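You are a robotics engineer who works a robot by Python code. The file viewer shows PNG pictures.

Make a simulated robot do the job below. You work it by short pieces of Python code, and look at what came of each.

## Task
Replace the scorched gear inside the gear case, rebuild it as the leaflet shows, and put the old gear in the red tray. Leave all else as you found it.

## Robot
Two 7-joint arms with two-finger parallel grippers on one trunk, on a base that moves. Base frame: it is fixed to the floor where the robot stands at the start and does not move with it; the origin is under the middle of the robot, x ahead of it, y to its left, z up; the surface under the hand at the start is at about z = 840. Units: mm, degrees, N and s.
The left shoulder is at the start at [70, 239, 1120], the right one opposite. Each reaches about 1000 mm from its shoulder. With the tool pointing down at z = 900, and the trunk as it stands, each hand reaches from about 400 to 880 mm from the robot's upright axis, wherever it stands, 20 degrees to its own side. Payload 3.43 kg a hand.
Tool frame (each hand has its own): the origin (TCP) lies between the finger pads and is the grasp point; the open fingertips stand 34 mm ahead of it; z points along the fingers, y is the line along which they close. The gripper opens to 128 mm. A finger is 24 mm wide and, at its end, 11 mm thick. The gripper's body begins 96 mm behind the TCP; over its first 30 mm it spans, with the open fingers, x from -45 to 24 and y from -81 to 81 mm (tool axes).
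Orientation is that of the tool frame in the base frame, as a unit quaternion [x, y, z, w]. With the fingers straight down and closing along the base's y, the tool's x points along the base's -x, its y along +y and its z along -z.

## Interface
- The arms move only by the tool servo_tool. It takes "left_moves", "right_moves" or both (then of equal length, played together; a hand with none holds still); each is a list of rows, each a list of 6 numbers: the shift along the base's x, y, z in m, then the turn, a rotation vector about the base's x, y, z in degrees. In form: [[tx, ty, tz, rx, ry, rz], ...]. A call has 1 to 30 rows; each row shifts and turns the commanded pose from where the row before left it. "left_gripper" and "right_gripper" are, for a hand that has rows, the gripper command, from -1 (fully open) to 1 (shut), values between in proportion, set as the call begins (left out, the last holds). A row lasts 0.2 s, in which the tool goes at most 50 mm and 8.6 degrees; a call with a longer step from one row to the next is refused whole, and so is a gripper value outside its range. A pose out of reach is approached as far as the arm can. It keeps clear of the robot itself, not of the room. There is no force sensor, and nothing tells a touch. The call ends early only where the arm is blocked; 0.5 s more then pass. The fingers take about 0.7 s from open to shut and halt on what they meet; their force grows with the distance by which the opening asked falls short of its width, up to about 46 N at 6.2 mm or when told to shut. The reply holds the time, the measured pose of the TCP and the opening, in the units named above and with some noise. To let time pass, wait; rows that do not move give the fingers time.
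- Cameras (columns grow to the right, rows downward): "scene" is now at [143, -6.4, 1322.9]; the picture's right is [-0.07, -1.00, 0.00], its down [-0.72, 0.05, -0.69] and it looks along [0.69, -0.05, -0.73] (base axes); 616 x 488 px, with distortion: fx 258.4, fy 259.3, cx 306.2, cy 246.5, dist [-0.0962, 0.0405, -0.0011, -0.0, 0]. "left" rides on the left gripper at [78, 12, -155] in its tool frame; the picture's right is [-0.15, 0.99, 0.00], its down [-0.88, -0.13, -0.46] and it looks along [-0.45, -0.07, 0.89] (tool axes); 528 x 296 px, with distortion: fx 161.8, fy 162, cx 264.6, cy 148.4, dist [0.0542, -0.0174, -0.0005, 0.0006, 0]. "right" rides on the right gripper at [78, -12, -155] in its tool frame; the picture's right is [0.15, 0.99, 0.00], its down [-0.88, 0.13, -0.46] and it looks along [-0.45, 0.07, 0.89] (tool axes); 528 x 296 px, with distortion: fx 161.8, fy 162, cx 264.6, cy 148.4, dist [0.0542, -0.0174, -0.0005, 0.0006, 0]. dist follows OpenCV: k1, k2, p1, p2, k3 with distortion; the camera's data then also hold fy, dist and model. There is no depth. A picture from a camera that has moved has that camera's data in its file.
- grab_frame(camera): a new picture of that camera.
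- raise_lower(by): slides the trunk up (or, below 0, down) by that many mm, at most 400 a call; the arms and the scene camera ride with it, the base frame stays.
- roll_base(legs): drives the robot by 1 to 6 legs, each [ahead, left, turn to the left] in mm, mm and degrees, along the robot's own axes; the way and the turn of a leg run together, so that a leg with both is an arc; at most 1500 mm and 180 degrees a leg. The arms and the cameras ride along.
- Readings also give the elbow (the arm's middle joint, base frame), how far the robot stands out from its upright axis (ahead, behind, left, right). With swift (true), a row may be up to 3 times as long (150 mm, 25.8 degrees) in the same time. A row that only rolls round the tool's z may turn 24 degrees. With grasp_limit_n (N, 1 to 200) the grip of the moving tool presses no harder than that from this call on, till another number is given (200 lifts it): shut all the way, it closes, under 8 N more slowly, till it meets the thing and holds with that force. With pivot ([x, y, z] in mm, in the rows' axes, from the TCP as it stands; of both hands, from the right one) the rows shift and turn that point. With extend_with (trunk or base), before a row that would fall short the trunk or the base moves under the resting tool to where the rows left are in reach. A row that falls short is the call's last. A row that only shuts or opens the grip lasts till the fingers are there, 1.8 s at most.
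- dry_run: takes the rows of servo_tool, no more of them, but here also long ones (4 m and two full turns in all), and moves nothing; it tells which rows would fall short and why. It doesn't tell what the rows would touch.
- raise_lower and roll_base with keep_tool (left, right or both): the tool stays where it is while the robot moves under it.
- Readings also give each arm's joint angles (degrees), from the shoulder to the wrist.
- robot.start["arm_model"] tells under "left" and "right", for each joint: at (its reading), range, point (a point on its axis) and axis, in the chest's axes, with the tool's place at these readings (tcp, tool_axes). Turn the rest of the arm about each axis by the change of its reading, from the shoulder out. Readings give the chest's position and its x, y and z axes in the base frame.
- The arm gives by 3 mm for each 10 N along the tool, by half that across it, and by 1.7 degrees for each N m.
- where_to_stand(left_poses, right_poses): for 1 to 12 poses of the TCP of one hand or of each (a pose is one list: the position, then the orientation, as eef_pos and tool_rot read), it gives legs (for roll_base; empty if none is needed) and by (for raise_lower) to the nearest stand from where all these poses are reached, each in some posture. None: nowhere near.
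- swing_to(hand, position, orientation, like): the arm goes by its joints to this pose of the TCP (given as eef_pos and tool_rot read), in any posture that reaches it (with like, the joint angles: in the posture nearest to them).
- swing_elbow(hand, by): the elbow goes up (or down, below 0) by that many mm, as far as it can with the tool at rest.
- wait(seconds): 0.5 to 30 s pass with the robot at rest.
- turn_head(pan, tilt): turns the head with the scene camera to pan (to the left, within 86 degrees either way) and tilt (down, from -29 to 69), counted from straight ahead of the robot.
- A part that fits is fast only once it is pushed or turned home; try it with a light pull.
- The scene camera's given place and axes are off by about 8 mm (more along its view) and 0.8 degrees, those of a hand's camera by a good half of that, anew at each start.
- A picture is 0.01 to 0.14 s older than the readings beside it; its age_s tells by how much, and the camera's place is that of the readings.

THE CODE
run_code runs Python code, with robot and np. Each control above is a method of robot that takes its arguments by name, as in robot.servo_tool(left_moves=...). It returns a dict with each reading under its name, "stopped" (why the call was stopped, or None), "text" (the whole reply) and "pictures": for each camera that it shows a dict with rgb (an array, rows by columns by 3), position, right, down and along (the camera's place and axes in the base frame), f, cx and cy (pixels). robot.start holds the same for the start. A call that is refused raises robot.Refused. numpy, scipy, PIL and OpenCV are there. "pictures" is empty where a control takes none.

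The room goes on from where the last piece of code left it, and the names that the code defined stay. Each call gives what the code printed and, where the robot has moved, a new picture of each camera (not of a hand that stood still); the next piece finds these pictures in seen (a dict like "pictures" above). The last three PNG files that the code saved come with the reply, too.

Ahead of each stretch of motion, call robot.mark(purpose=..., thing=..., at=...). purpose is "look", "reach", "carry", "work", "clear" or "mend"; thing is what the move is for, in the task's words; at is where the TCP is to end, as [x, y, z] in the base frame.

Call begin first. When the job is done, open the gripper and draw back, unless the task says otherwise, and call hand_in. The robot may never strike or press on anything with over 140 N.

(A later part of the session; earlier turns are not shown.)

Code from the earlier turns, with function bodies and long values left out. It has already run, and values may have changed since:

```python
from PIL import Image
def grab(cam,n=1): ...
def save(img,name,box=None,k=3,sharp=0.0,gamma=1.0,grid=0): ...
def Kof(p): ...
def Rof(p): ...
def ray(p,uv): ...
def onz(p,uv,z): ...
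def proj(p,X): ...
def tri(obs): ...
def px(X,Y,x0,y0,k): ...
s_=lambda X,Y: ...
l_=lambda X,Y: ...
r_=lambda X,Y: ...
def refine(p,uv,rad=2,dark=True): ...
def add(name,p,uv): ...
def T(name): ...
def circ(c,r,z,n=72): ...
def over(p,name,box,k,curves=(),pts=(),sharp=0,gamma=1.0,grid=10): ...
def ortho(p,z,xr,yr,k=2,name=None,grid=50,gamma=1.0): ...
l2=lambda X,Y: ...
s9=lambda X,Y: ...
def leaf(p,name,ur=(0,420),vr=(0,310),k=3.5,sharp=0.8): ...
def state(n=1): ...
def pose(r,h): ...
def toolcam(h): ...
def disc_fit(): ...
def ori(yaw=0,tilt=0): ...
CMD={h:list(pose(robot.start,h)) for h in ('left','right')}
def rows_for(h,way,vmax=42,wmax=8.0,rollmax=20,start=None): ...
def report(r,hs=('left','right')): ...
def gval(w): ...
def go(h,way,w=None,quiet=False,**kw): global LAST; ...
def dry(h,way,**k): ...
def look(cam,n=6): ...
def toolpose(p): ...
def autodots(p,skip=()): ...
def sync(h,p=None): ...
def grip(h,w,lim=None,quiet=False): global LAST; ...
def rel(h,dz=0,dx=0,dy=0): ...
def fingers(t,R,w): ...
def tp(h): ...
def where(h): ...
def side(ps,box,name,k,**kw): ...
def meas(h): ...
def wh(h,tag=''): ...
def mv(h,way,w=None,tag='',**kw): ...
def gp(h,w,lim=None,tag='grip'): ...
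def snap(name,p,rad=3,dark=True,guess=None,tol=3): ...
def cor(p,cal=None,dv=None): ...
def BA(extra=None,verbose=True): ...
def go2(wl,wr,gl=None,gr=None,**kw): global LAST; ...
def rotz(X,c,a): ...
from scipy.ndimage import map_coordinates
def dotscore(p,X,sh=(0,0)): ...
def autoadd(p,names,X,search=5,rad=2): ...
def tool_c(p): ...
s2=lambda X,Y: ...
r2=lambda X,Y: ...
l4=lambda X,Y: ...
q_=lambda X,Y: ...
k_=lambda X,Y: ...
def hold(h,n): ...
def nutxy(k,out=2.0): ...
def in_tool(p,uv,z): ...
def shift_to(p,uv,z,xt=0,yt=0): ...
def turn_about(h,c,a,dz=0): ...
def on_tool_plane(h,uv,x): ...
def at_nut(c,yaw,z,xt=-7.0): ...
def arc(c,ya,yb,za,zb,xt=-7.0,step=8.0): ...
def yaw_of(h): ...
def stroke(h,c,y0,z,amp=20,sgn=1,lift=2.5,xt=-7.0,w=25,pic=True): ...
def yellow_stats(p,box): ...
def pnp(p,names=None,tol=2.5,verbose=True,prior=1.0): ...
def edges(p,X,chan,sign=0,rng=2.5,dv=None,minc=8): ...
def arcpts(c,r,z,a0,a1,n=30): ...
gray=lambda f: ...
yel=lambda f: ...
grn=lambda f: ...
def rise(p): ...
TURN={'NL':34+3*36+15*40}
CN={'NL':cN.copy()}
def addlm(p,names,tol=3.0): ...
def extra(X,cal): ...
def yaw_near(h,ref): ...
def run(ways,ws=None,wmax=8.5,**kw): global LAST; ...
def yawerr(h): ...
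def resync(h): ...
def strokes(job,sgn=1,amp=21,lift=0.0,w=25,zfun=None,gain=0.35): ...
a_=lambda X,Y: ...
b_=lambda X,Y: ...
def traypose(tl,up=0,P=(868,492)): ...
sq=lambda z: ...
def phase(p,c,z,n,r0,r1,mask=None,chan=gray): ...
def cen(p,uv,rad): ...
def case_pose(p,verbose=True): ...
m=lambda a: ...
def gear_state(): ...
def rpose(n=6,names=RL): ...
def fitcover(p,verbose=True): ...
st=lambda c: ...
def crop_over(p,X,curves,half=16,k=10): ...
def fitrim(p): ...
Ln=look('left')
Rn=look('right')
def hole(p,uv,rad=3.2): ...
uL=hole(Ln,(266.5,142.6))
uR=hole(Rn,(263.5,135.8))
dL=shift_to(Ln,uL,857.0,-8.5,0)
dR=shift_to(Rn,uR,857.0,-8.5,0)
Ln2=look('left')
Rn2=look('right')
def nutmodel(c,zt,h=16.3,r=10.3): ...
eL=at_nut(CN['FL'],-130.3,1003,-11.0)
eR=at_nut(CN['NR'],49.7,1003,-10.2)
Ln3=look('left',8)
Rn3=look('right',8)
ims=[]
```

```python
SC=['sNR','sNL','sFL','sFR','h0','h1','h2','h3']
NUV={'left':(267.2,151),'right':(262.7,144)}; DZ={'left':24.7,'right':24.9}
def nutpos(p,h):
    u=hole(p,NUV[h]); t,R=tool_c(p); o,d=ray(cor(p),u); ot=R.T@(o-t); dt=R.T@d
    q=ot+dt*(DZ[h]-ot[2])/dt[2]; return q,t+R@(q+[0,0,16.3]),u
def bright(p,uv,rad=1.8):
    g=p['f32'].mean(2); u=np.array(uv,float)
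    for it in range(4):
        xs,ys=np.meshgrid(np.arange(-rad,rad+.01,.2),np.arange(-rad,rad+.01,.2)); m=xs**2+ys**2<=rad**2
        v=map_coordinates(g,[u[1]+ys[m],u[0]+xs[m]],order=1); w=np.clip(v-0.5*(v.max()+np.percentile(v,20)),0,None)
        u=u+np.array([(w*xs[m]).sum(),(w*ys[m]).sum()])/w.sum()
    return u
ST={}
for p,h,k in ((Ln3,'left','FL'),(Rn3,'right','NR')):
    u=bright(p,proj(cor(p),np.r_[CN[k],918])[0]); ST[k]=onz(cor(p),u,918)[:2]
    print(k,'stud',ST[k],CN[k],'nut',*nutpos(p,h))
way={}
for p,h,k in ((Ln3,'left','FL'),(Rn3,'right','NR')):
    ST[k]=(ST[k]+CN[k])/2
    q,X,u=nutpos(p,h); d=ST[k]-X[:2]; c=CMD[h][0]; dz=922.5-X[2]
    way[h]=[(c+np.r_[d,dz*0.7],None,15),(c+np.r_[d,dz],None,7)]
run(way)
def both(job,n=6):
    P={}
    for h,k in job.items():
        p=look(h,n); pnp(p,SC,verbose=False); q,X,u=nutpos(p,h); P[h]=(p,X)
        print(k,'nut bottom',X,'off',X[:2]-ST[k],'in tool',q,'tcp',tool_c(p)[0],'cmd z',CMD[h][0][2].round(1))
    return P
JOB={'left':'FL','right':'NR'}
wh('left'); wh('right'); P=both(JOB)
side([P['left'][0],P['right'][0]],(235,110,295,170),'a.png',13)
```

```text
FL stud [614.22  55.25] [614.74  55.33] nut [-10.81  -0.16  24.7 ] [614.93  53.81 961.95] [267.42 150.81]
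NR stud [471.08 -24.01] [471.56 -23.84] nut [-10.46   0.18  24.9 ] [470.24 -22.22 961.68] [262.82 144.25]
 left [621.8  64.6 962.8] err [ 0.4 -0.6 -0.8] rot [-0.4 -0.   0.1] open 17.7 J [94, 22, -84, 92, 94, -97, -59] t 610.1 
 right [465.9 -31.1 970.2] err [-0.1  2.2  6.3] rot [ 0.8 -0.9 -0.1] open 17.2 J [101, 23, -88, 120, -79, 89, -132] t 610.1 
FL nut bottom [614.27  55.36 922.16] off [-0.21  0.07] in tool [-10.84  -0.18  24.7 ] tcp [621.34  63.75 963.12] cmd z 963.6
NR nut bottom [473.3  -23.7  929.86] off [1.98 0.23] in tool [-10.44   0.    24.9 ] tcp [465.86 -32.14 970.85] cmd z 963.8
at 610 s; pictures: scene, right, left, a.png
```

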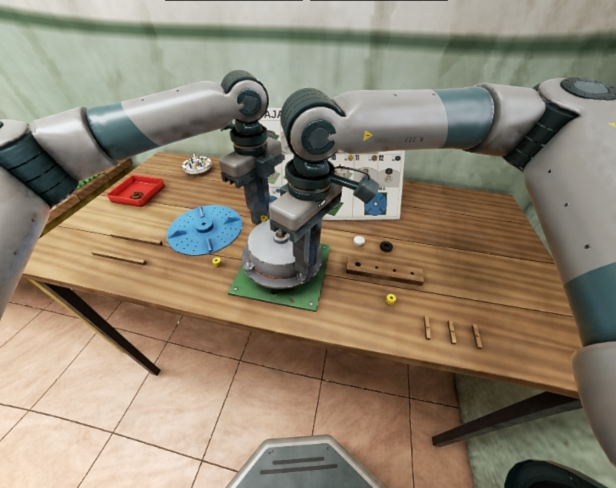

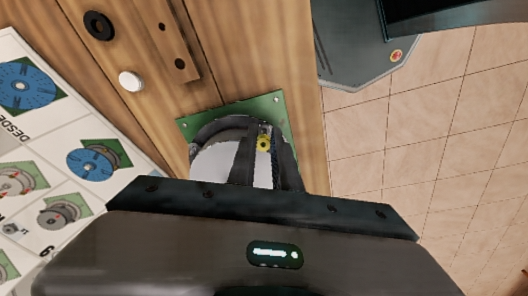

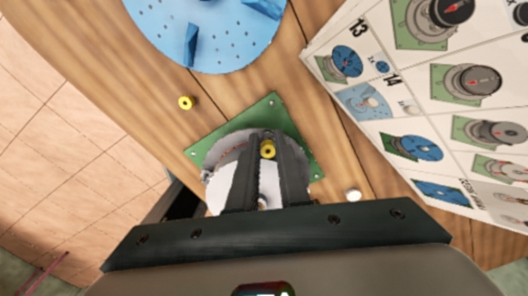

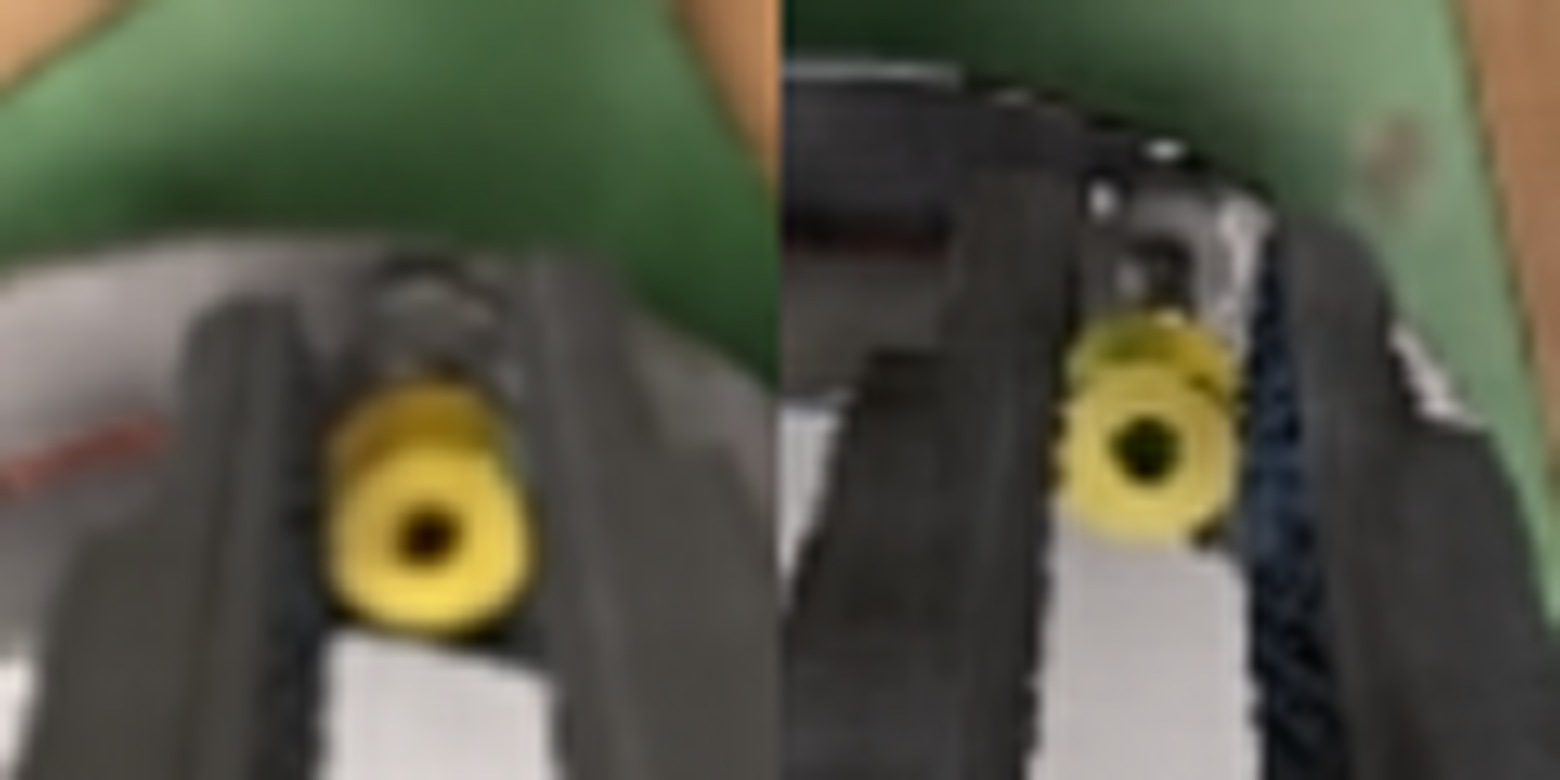

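```python
cl=CMD['left'][0].copy(); cr=CMD['right'][0].copy()
run({'left':[(cl+[0.2,0,-4],None,2),(cl+[0.2,0,-8],None,2)],'right':[(cr+[-0.5,0,7.5],None,4),(cr+[-1.8,-0.3,7.5],None,4),(cr+[-1.8,-0.3,7.4],None,4)]})
wh('left'); wh('right'); P=both(JOB)
side([P['left'][0],P['right'][0]],(235,110,295,170),'a.png',13)
```

```text
left [620.8  63.9 954.6] err [-0.8 -1.3 -0.9] rot [-0.3  0.   0.1] open 17.7 J [94, 22, -85, 93, 94, -96, -59] t 611.5 
 right [463.9 -33.3 971.4] err [-0.4  0.4  0.1] rot [ 0.1 -0.3 -0.1] open 17.2 J [101, 22, -88, 120, -78, 90, -132] t 611.5 
FL nut bottom [613.45  54.63 914.05] off [-1.03 -0.66] in tool [-11.12  -0.2   24.7 ] tcp [620.74  63.24 955.01] cmd z 955.6
NR nut bottom [470.82 -25.34 930.73] off [-0.5  -1.42] in tool [-10.41   0.02  24.9 ] tcp [463.97 -33.47 971.88] cmd z 971.2
at 612 s; pictures: scene, left, a.png
```

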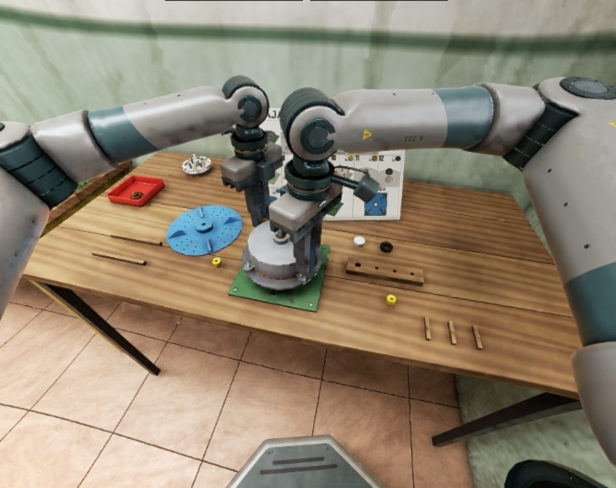

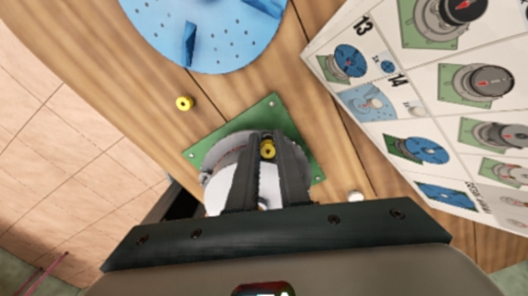

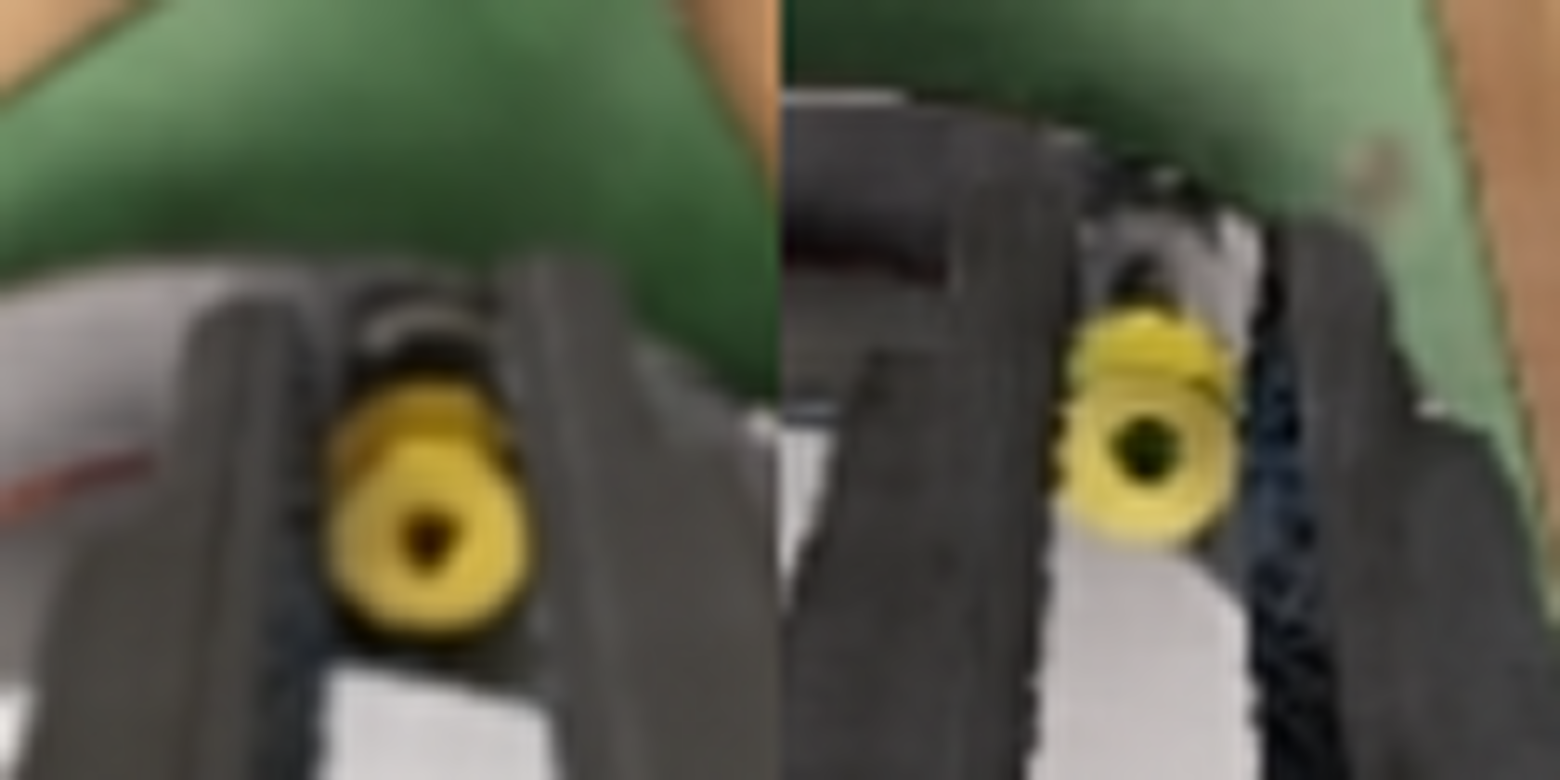

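```python
cl=CMD['left'][0].copy(); cr=CMD['right'][0].copy()
run({'left':[(cl+[0.9,0.6,-4],None,2),(cl+[1.0,0.7,-9],None,2)],'right':[(cr+[0.0,0.3,-4],None,2),(cr+[0.5,1.1,-9.5],None,2)]})
wh('left'); wh('right'); P=both(JOB)
side([P['left'][0],P['right'][0]],(235,110,295,170),'a.png',13)
```

```text
left [621.9  63.7 946.8] err [-0.7 -2.2  0.3] rot [-0.4  0.3 -0.1] open 17.2 J [93, 22, -85, 93, 93, -96, -59] t 613.3 
 right [464.7 -31.4 961. ] err [-0.   1.1 -0.7] rot [ 0.1 -0.3 -0.1] open 17.2 J [100, 22, -89, 120, -80, 89, -132] t 613.3 
FL nut bottom [613.02  54.08 906.94] off [-1.46 -1.21] in tool [-12.67  -0.08  24.7 ] tcp [621.53  64.   947.81] cmd z 946.6
NR nut bottom [471.34 -23.67 921.91] off [0.02 0.25] in tool [-10.44   0.11  24.9 ] tcp [464.58 -31.89 963.06] cmd z 961.7
at 613 s; pictures: scene, right, left, a.png
```

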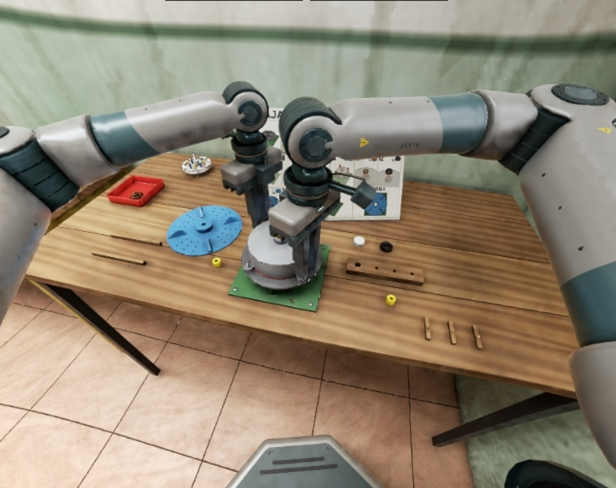

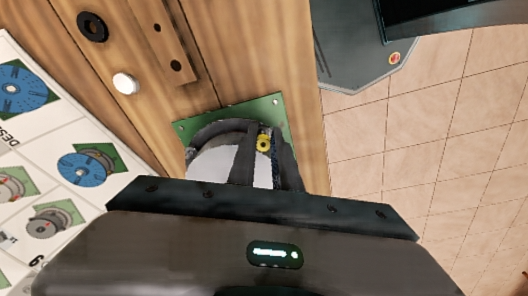

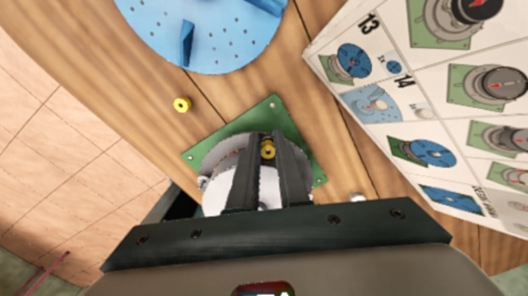

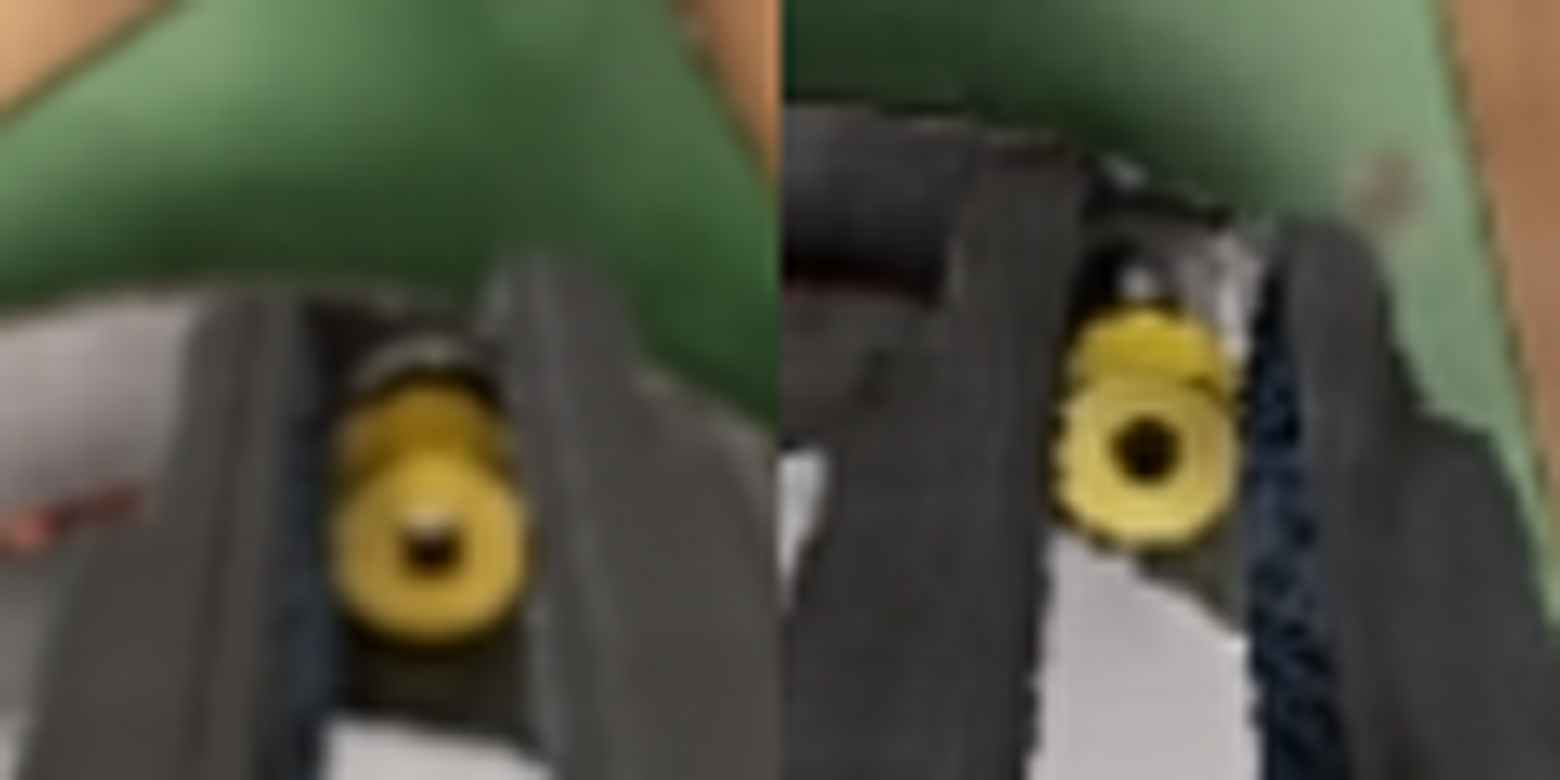

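```python
cr=CMD['right'][0].copy()
t=mv('right',[(cr+[0.1,0.0,-7],None,2.4)])
if t[2]-CMD['right'][0][2]<1.3:
    t=mv('right',[(cr+[0.2,0.0,-16],None,2.4)])
P=both(JOB)
side([P['left'][0],P['right'][0]],(235,110,295,170),'a.png',13)
```

```text
right [464.5 -31.7 956.8] err [-0.3  0.9  2. ] rot [ 0.4 -0.2  0.1] open 17.2 J [100, 22, -89, 120, -80, 89, -132] t 614.1 
FL nut bottom [613.09  54.29 905.94] off [-1.39 -1.  ] in tool [-12.18  -0.17  24.7 ] tcp [621.34  63.75 946.83] cmd z 946.6
NR nut bottom [470.78 -23.27 918.08] off [-0.54  0.65] in tool [-10.44   0.08  24.9 ] tcp [463.89 -31.62 959.18] cmd z 954.7
at 614 s; pictures: scene, right, a.png
```

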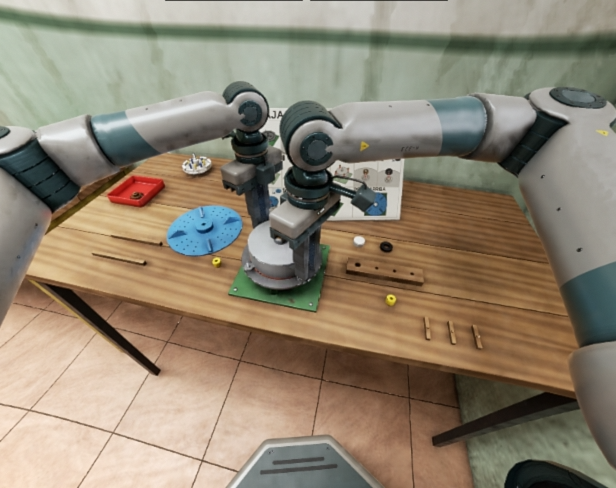

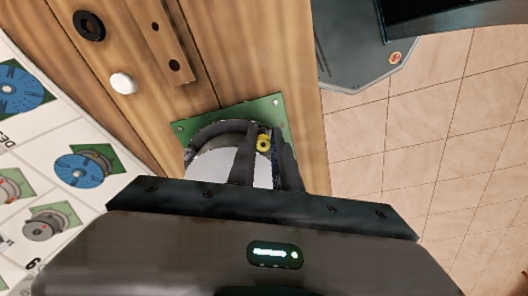

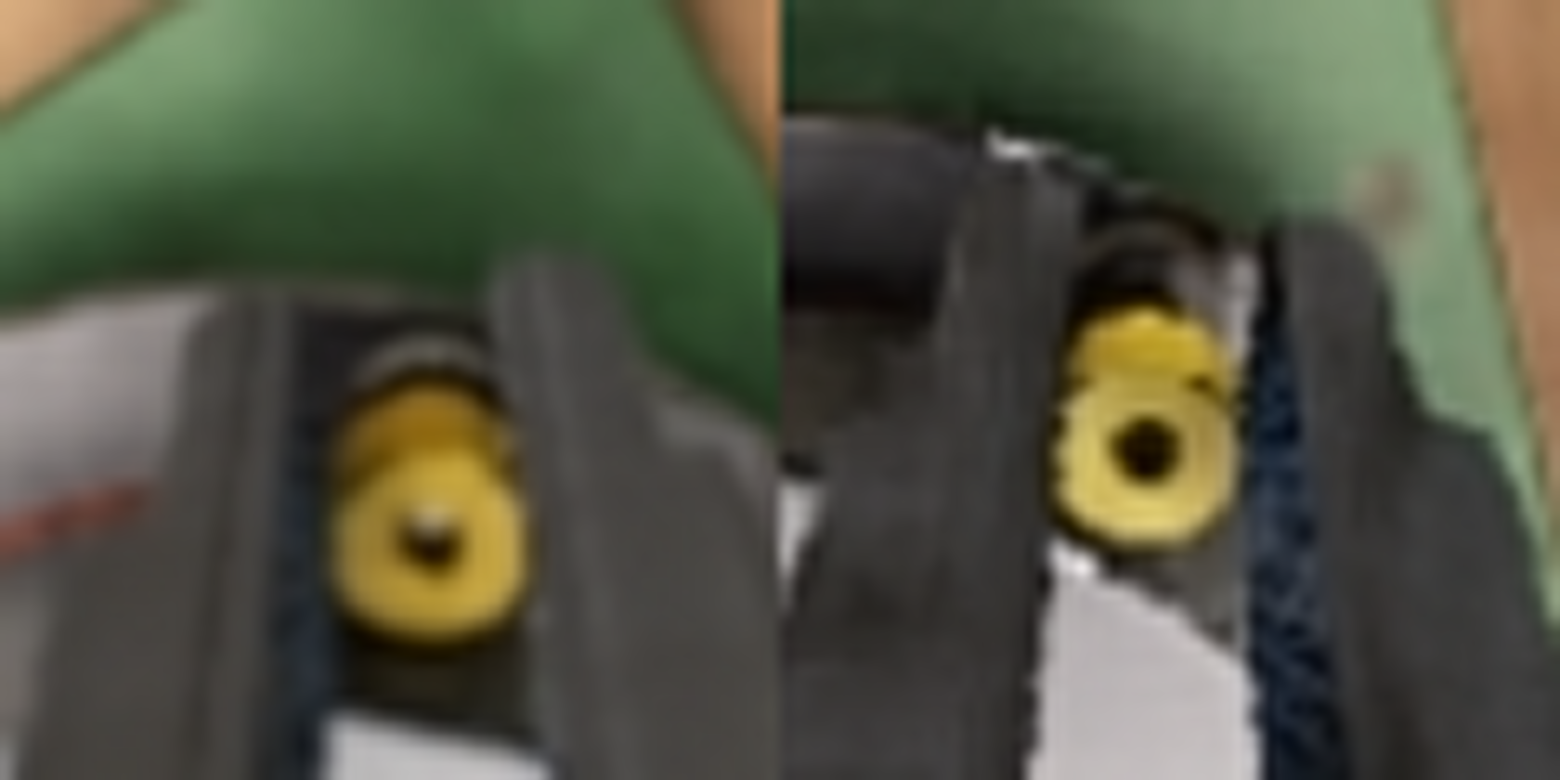

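```python
cr=CMD['right'][0].copy()
for d in [(1.0,-0.5),(1.7,-0.4),(1.4,-1.4)]:
    t=mv('right',[(cr+[d[0],d[1],1.8],None,2.4),(cr+[d[0],d[1],0.3],None,2.4)]); t=(t+meas('right'))/2
    if t[2]-CMD['right'][0][2]<0.5: break
if t[2]-CMD['right'][0][2]<0.5:
    t=mv('right',[(rel('right',-9.5),None,2.4)])
P=both(JOB)
side([P['left'][0],P['right'][0]],(235,110,295,170),'a.png',13)
```

```text
right [464.3 -30.9 955.1] err [-1.5  2.1  0.1] rot [ 0.5 -0.   0.1] open 17.2 J [100, 22, -89, 120, -80, 89, -132] t 614.7 
 right [465.  -29.7 946. ] err [-0.8  3.3  0.4] rot [0.3 0.1 0.2] open 17.2 J [99, 22, -90, 120, -82, 89, -132] t 615.9 
FL nut bottom [613.15  54.42 907.14] off [-1.33 -0.87] in tool [-12.26  -0.11  24.7 ] tcp [621.48  64.06 948.  ] cmd z 946.6
NR nut bottom [472.46 -21.45 904.44] off [1.15 2.47] in tool [-11.39   0.36  24.9 ] tcp [465.4  -30.46 945.62] cmd z 945.5
at 616 s; pictures: scene, right, a.png
```

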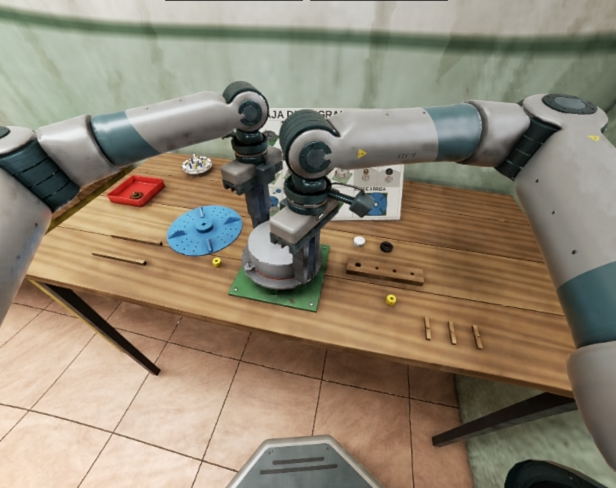

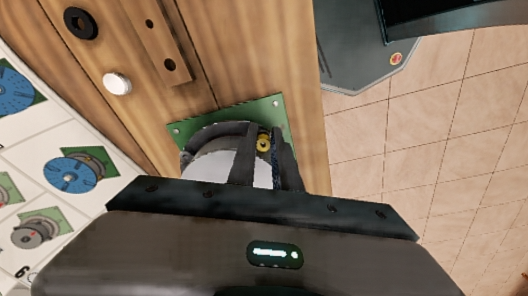

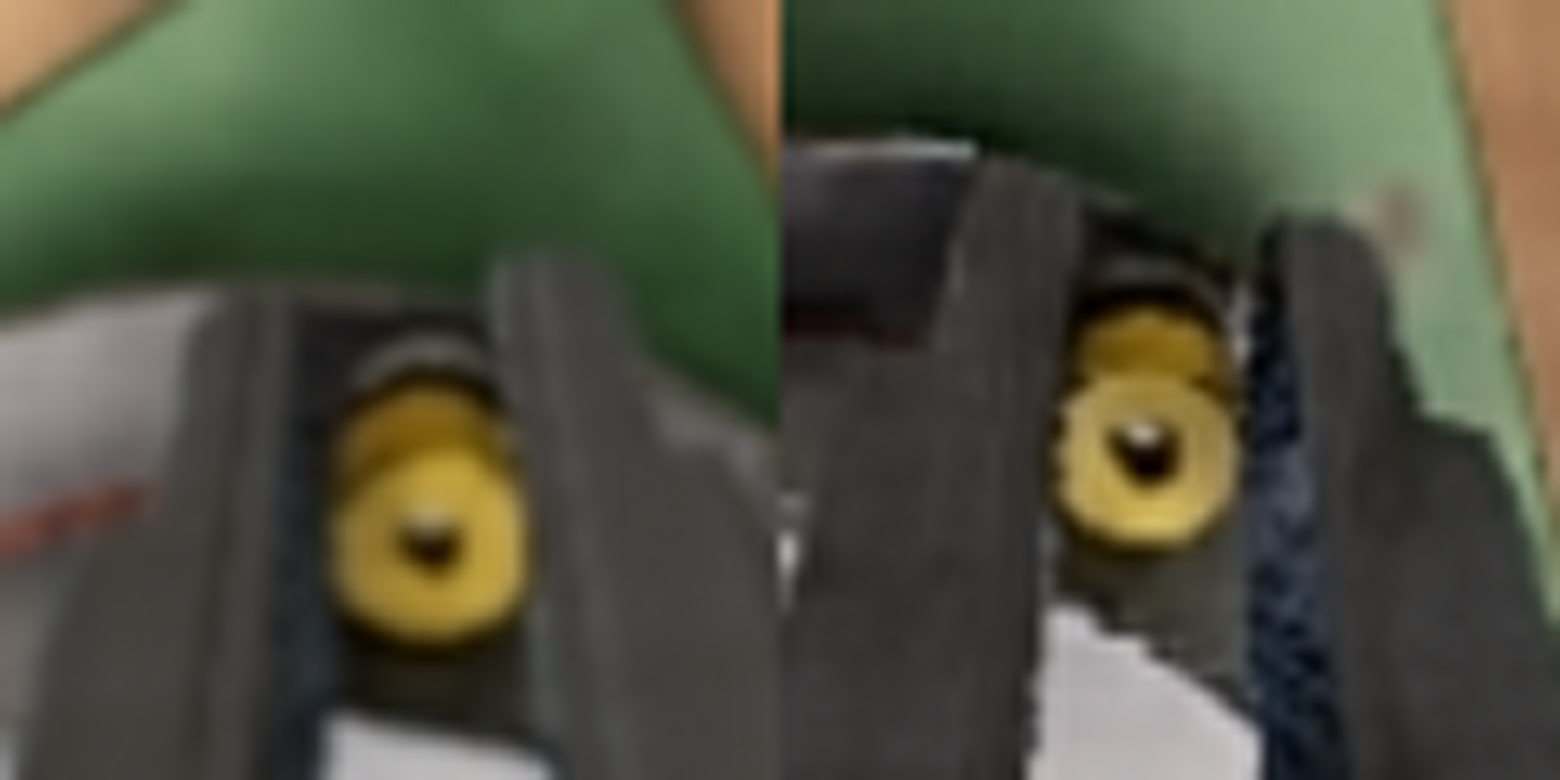

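```python
robot.mark(purpose='work',thing='nuts',at=[466,-27,942])
print(resync('left'),resync('right'))
zl,zr=CMD['left'][0][2],CMD['right'][0][2]
run({'left':arc(CN['FL'],-130.3,-172.3,zl-1.0,zl-1.5,-10.8,8.45),'right':arc(CN['NR'],49.7,7.7,zr-1.0,zr-1.5,-8.7,8.45)})
wh('left'); wh('right')
for k in ('FL','NR'): TURN[k]=1440-42
for i in range(4): strokes(JOB,sgn=-1,lift=-1.2)
a={h:meas(h) for h in JOB}
run({h:[(rel(h,4.5),None,2.3)] for h in JOB})
for h in JOB: print(h,'rise',meas(h)[2]-a[h][2]); wh(h)
P={h:look(h) for h in JOB}
side([P['left'],P['right']],(235,110,295,170),'a.png',13)
```

```text
[-1.06 -1.87  0.38] [-0.84  3.33  0.43]
 left [626.   57.6 946.2] err [0.5 0.8 0.7] rot [ 0.1  0.5 -0. ] open 16.9 J [93, 21, -85, 91, 93, -96, -102] t 617.3 
 right [461.1 -24.8 946.3] err [-1.8  0.2  1.8] rot [ 0.4 -0.1  0.2] open 17.1 J [101, 21, -92, 120, -80, 86, -90] t 617.3 
 | FL  1356 dz +0.1 z 945.3 lag -0.0 open 17.1 e0 [ 1.7 -0.3 -0.2] | NR  1356 dz +0.3 z 944.4 lag +0.3 open 16.4 e0 [ 0.8 -2.1 -1.3]
 | FL  1314 dz +0.1 z 943.8 lag +0.1 open 17.1 e0 [ 0.4 -0.5 -1.6] | NR  1314 dz +0.4 z 945.7 lag +0.2 open 16.9 e0 [-0.5 -1.4  0.1]
 | FL  1272 dz -0.1 z 945.4 lag +0.1 open 17.2 e0 [0.4 2.1 0.3] | NR  1272 dz -0.4 z 946.4 lag +0.1 open 17.0 e0 [ 0.2 -1.4  1.7]
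 | FL  1230 dz -0.3 z 945.8 lag +0.2 open 17.6 e0 [ 0.3 -0.7  1.1] | NR  1230 dz -0.9 z 944.9 lag +0.1 open 17.2 e0 [-0.4 -2.   0.8]
left rise -0.005780207876114218
 left [621.5  57.8 945.8] err [-0.8  1.7 -2.9] rot [-0.1  0.3  0.2] open 17.4 J [93, 21, -84, 92, 93, -97, -101] t 634.5 
right rise 0.007833004315557446
 right [463.  -24.6 944.9] err [-1.   0.9 -3.7] rot [-0.1  0.2 -0. ] open 17.2 J [101, 21, -92, 120, -80, 87, -90] t 634.5
at 635 s; pictures: scene, right, left, a.png
```

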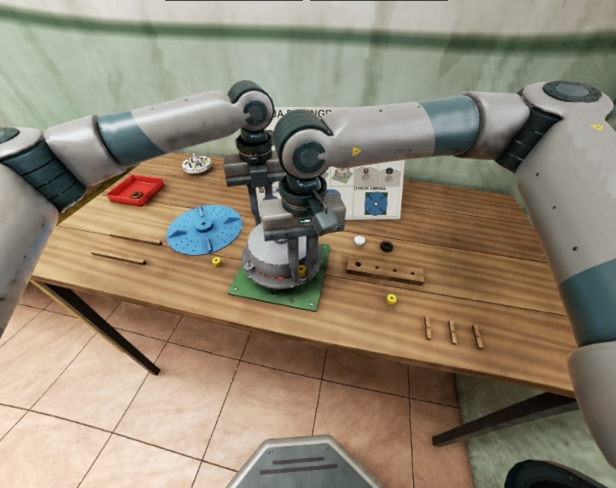

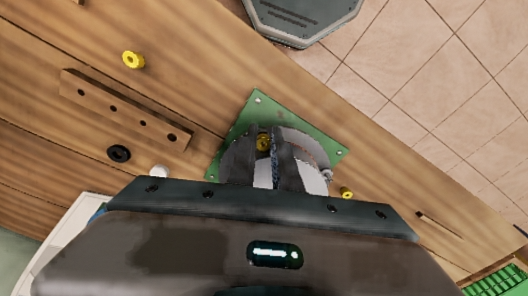

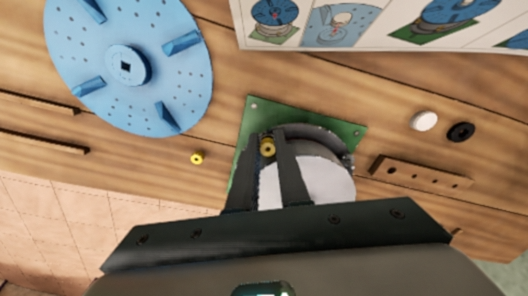

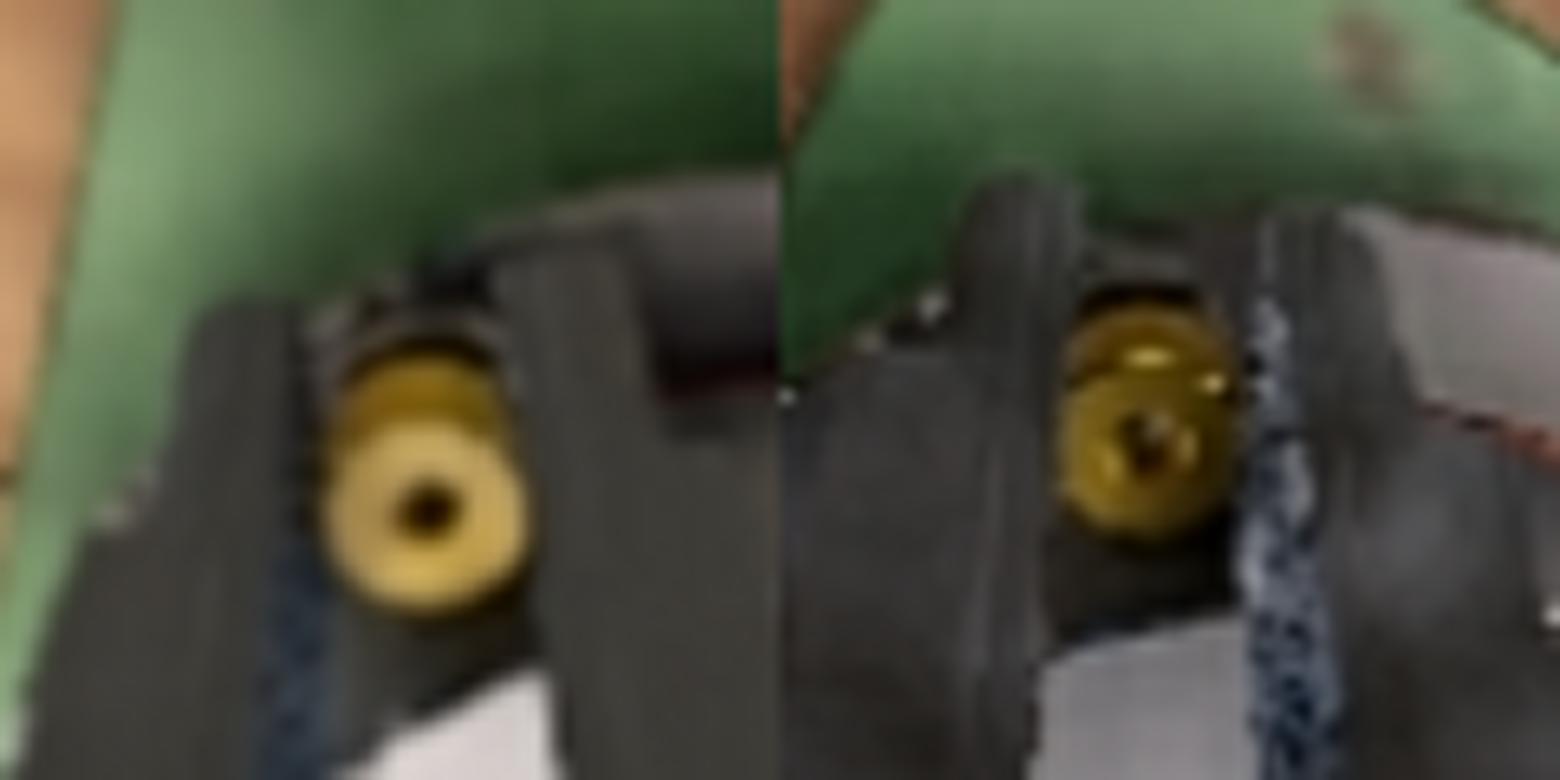

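```python
import time
def screw(job,n,stop=0.65):
    job=dict(job); t0=time.time()
    for i in range(n):
        o=strokes(job,sgn=-1,lift=-0.2)
        if any(o[k][1]>stop for k in job.values()) or time.time()-t0>220: break
    return o
o=screw(JOB,16)
```

```text
| FL  1188 dz -0.6 z 944.4 lag -0.2 open 18.0 e0 [-1.1  1.   0.1] | NR  1188 dz -0.8 z 944.8 lag -0.0 open 17.4 e0 [2.1 0.8 0.7]
 | FL  1146 dz +0.3 z 944.9 lag -0.0 open 17.9 e0 [ 0.1  0.  -0.2] | NR  1146 dz +0.3 z 943.7 lag +0.2 open 17.0 e0 [ 1.2 -0.8 -1.3]
 | FL  1104 dz +0.4 z 944.6 lag -0.5 open 18.1 e0 [-1.3 -0.1 -0.6] | NR  1104 dz +0.3 z 945.0 lag +0.1 open 17.5 e0 [-0.9  0.1  0. ]
 | FL  1062 dz -0.1 z 944.0 lag -0.1 open 18.1 e0 [-0.7 -0.6 -0.4] | NR  1062 dz -0.5 z 946.2 lag -0.0 open 17.4 e0 [-0.1 -0.8  2.1]
 | FL  1020 dz +0.2 z 945.0 lag -0.1 open 18.5 e0 [ 1.3 -0.6  0.3] | NR  1020 dz +0.1 z 945.8 lag -0.1 open 17.4 e0 [-0.2 -0.1  1.3]
 | FL   978 dz -0.8 z 944.7 lag -0.1 open 18.1 e0 [-0.3  0.9  1.1] | NR   978 dz -0.3 z 944.1 lag -0.1 open 18.2 e0 [-0.4  1.5  0. ]
 | FL   936 dz -0.9 z 945.4 lag -0.0 open 18.0 e0 [ 0.2 -0.2  2.1] | NR   936 dz +1.1 z 944.7 lag -0.1 open 17.9 e0 [ 0.9 -0.2 -0.6]
 | FL   894 dz -0.7 z 944.1 lag +0.1 open 18.2 e0 [1.7 1.4 0.7] | NR   894 dz +0.4 z 944.4 lag -0.0 open 18.2 e0 [ 0.4 -1.  -0. ]
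 | FL   852 dz -0.1 z 943.8 lag -0.0 open 17.7 e0 [ 0.9  0.4 -0.1] | NR   852 dz +0.4 z 945.2 lag -0.0 open 18.3 e0 [-0.4  0.2  0.9]
 | FL   810 dz -0.5 z 944.3 lag +0.2 open 17.5 e0 [ 0.2 -0.9  0.9] | NR   810 dz -1.2 z 944.7 lag -0.1 open 18.4 e0 [-0.3  1.1  2. ]
 | FL   768 dz -0.2 z 943.8 lag -0.4 open 17.1 e0 [-0.8 -0.3  0.2] | NR   768 dz -0.2 z 945.3 lag +0.1 open 18.1 e0 [0.6 0.4 1.8]
 | FL   726 dz +0.4 z 944.6 lag -0.2 open 17.0 e0 [ 0.8 -0.5  0.5] | NR   726 dz +0.6 z 943.9 lag +0.1 open 18.1 e0 [-0.3  0.7 -0.3]
 | FL   684 dz -0.0 z 944.6 lag -0.4 open 17.3 e0 [-2.1  0.   1.1] | NR   684 dz -0.7 z 942.3 lag -0.1 open 17.9 e0 [ 0.1 -2.1 -0.5]
 | FL   642 dz -0.3 z 942.8 lag -0.1 open 17.4 e0 [ 1.6  0.4 -0.4] | NR   642 dz +1.1 z 945.0 lag -0.4 open 17.0 e0 [-0.8 -0.3  0.6]
 | FL   600 dz -0.5 z 942.7 lag -0.2 open 17.2 e0 [-0.4 -0.6 -0.1] | NR   600 dz -0.0 z 943.9 lag -0.1 open 17.1 e0 [-0.8  2.   0.6]
at 697 s; pictures: scene
```

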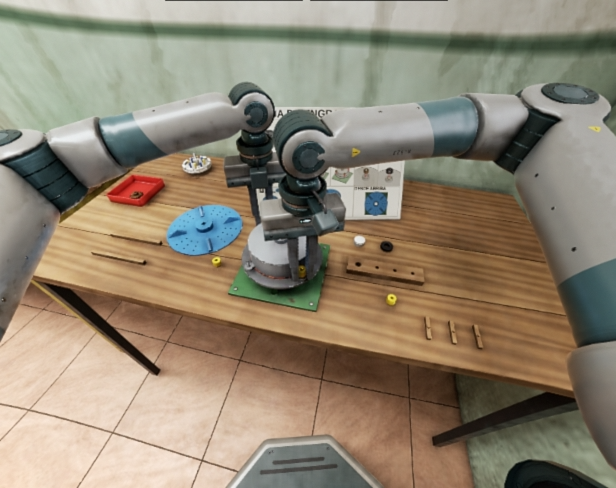

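```python
o=screw(JOB,15)
```

```text
| FL   558 dz +0.1 z 943.6 lag -0.1 open 17.4 e0 [-0.2 -0.5  0.4] | NR   558 dz -0.3 z 944.4 lag -0.2 open 17.0 e0 [-0.6  0.3  1.5]
 | FL   516 dz -0.7 z 944.3 lag -0.1 open 17.9 e0 [-1.  1.  2.] | NR   516 dz -1.4 z 943.2 lag -0.0 open 16.8 e0 [-0.3  0.4  1.5]
 | FL   474 dz -0.2 z 943.6 lag -0.2 open 17.6 e0 [ 0.2 -1.4  0.8] | NR   474 dz -0.1 z 941.7 lag -0.1 open 17.3 e0 [-0.1  1.1 -1.1]
 | FL   432 dz +1.1 z 943.8 lag -0.0 open 18.0 e0 [ 0.6 -0.4 -0.1] | NR   432 dz +0.1 z 942.7 lag +0.1 open 17.5 e0 [ 0.4 -0.3 -0.2]
 | FL   390 dz +0.8 z 944.0 lag -0.2 open 18.4 e0 [-1.2 -0.4  0.5] | NR   390 dz +1.0 z 944.9 lag +0.2 open 17.5 e0 [ 1.1 -0.5  1.2]
 | FL   348 dz +1.0 z 943.9 lag -0.1 open 18.3 e0 [-0.4  0.9  0.3] | NR   348 dz +0.1 z 942.5 lag -0.1 open 17.7 e0 [ 1.2  0.8 -0.2]
 | FL   306 dz -0.1 z 943.2 lag -0.0 open 18.4 e0 [0.6 1.2 0.8] | NR   306 dz -0.0 z 943.1 lag -0.0 open 17.9 e0 [ 0.1 -1.   0.6]
 | FL   264 dz +1.1 z 943.5 lag -0.2 open 18.4 e0 [-0.4 -0.9 -0. ] | NR   264 dz +0.6 z 943.6 lag +0.3 open 18.2 e0 [ 1.  -0.1  0.6]
 | FL   222 dz -1.0 z 942.3 lag -0.0 open 18.2 e0 [-1.4  0.2  1.1] | NR   222 dz +0.0 z 942.6 lag -0.0 open 18.1 e0 [-0.4  0.3  0.3]
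 | FL   180 dz +0.0 z 942.5 lag -0.2 open 18.2 e0 [ 0.6 -0.6  0.3] | NR   180 dz +0.8 z 943.6 lag +0.2 open 18.3 e0 [ 0.8 -0.3  0.7]
 | FL   138 dz -0.2 z 942.1 lag -0.0 open 17.7 e0 [ 0.9 -0.2  0.4] | NR   138 dz +0.3 z 943.6 lag -0.0 open 18.4 e0 [-1.   0.2  1.2]
at 744 s; pictures: scene
```

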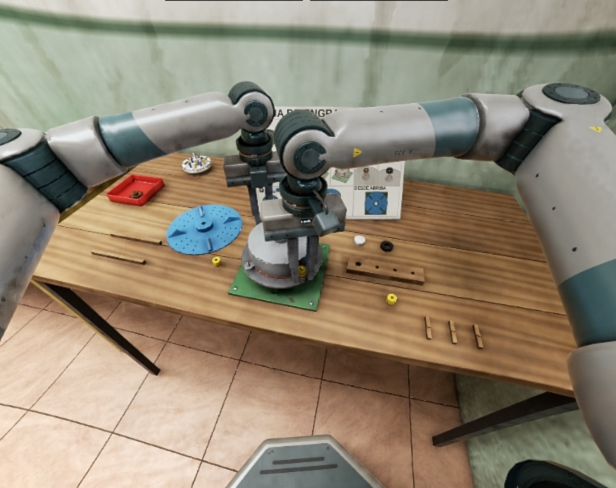

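```python
o=screw(JOB,7)
P={h:look(h) for h in JOB}
side([P['left'],P['right']],(235,110,295,170),'a.png',13)
```

```text
| FL    96 dz -1.6 z 941.8 lag -0.5 open 17.3 e0 [-1.3  0.3  1.6] | NR    96 dz +0.0 z 943.0 lag -0.0 open 18.1 e0 [0.1 0.2 1.1]
 | FL    54 dz -0.2 z 941.7 lag -0.1 open 16.9 e0 [-0.  -0.7  0.1] | NR    54 dz +1.1 z 943.0 lag -0.0 open 18.0 e0 [-0.3 -0.7  0.1]
 | FL    12 dz +0.2 z 943.4 lag +0.3 open 16.9 e0 [0.8 0.9 1.6] | NR    12 dz -0.9 z 941.8 lag +0.2 open 17.7 e0 [-0.5  0.7  1. ]
 | FL   -30 dz -0.6 z 941.0 lag +0.8 open 17.3 e0 [-0.6 -0.1  0.1] | NR   -30 dz -1.1 z 941.0 lag +1.0 open 17.0 e0 [-0.8  0.6  0.6]
at 760 s; pictures: scene, a.png
```

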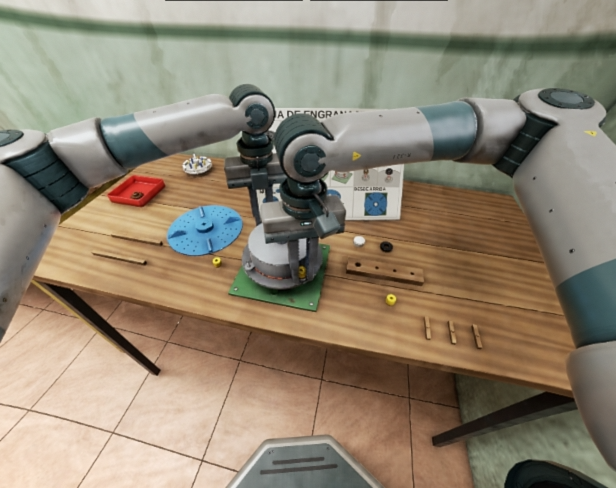

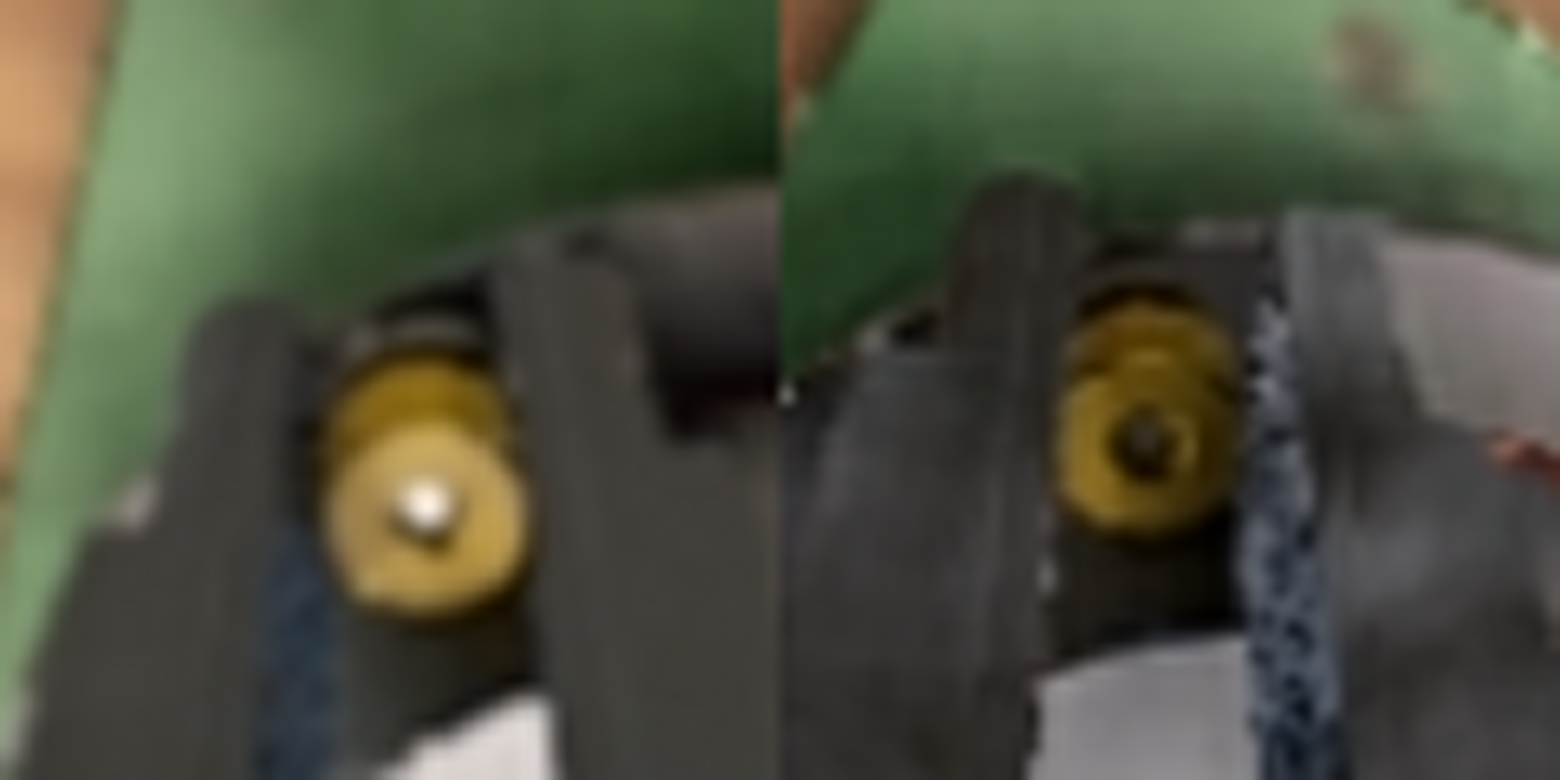

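```python
robot.mark(purpose='clear',thing='nuts',at=[462,-26,990])
run({h:hold(h,2) for h in JOB},{'left':25,'right':25})
resync('left'); resync('right')
run({'left':[(rel('left',20,2,1),None,20),(rel('left',48,6,4),None)],'right':[(rel('right',20,-2,-1),None,20),(rel('right',40,-6,-4),None)]})
robot.mark(purpose='reach',thing='nuts',at=[558,179,880])
run({'left':[((610,130,1000),ori(-130)),((570,175,975),ori(-70)),((558.0,179.6,930),ori(-41.3)),((558.0,179.6,905),ori(-41.3),14)],
     'right':[((445,-120,975),ori(0)),((440.3,-210,935),ori(-10)),((440.3,-216.2,905),ori(-10),14)]},{'left':34,'right':34})
wh('left'); wh('right')
Ln=look('left'); Rn=look('right')
side([Ln,Rn],(225,90,305,170),'a.png',9)
s=look('scene',6); save(s,'b.png',(222,200,332,310),9,sharp=0.4)
```

```text
left [556.9 178.7 905.4] err [-1.1 -0.9  0.4] rot [0.1 0.1 0.1] open 34.5 J [92, 40, -90, 112, 92, -91, 31] t 766.6 
 right [ 441.5 -216.2  905.7] err [1.2 0.  0.7] rot [-0.1  0.   0. ] open 34.1 J [98, 50, -95, 134, -86, 87, -86] t 766.6
at 767 s; pictures: scene, right, left, a.png, b.png
```

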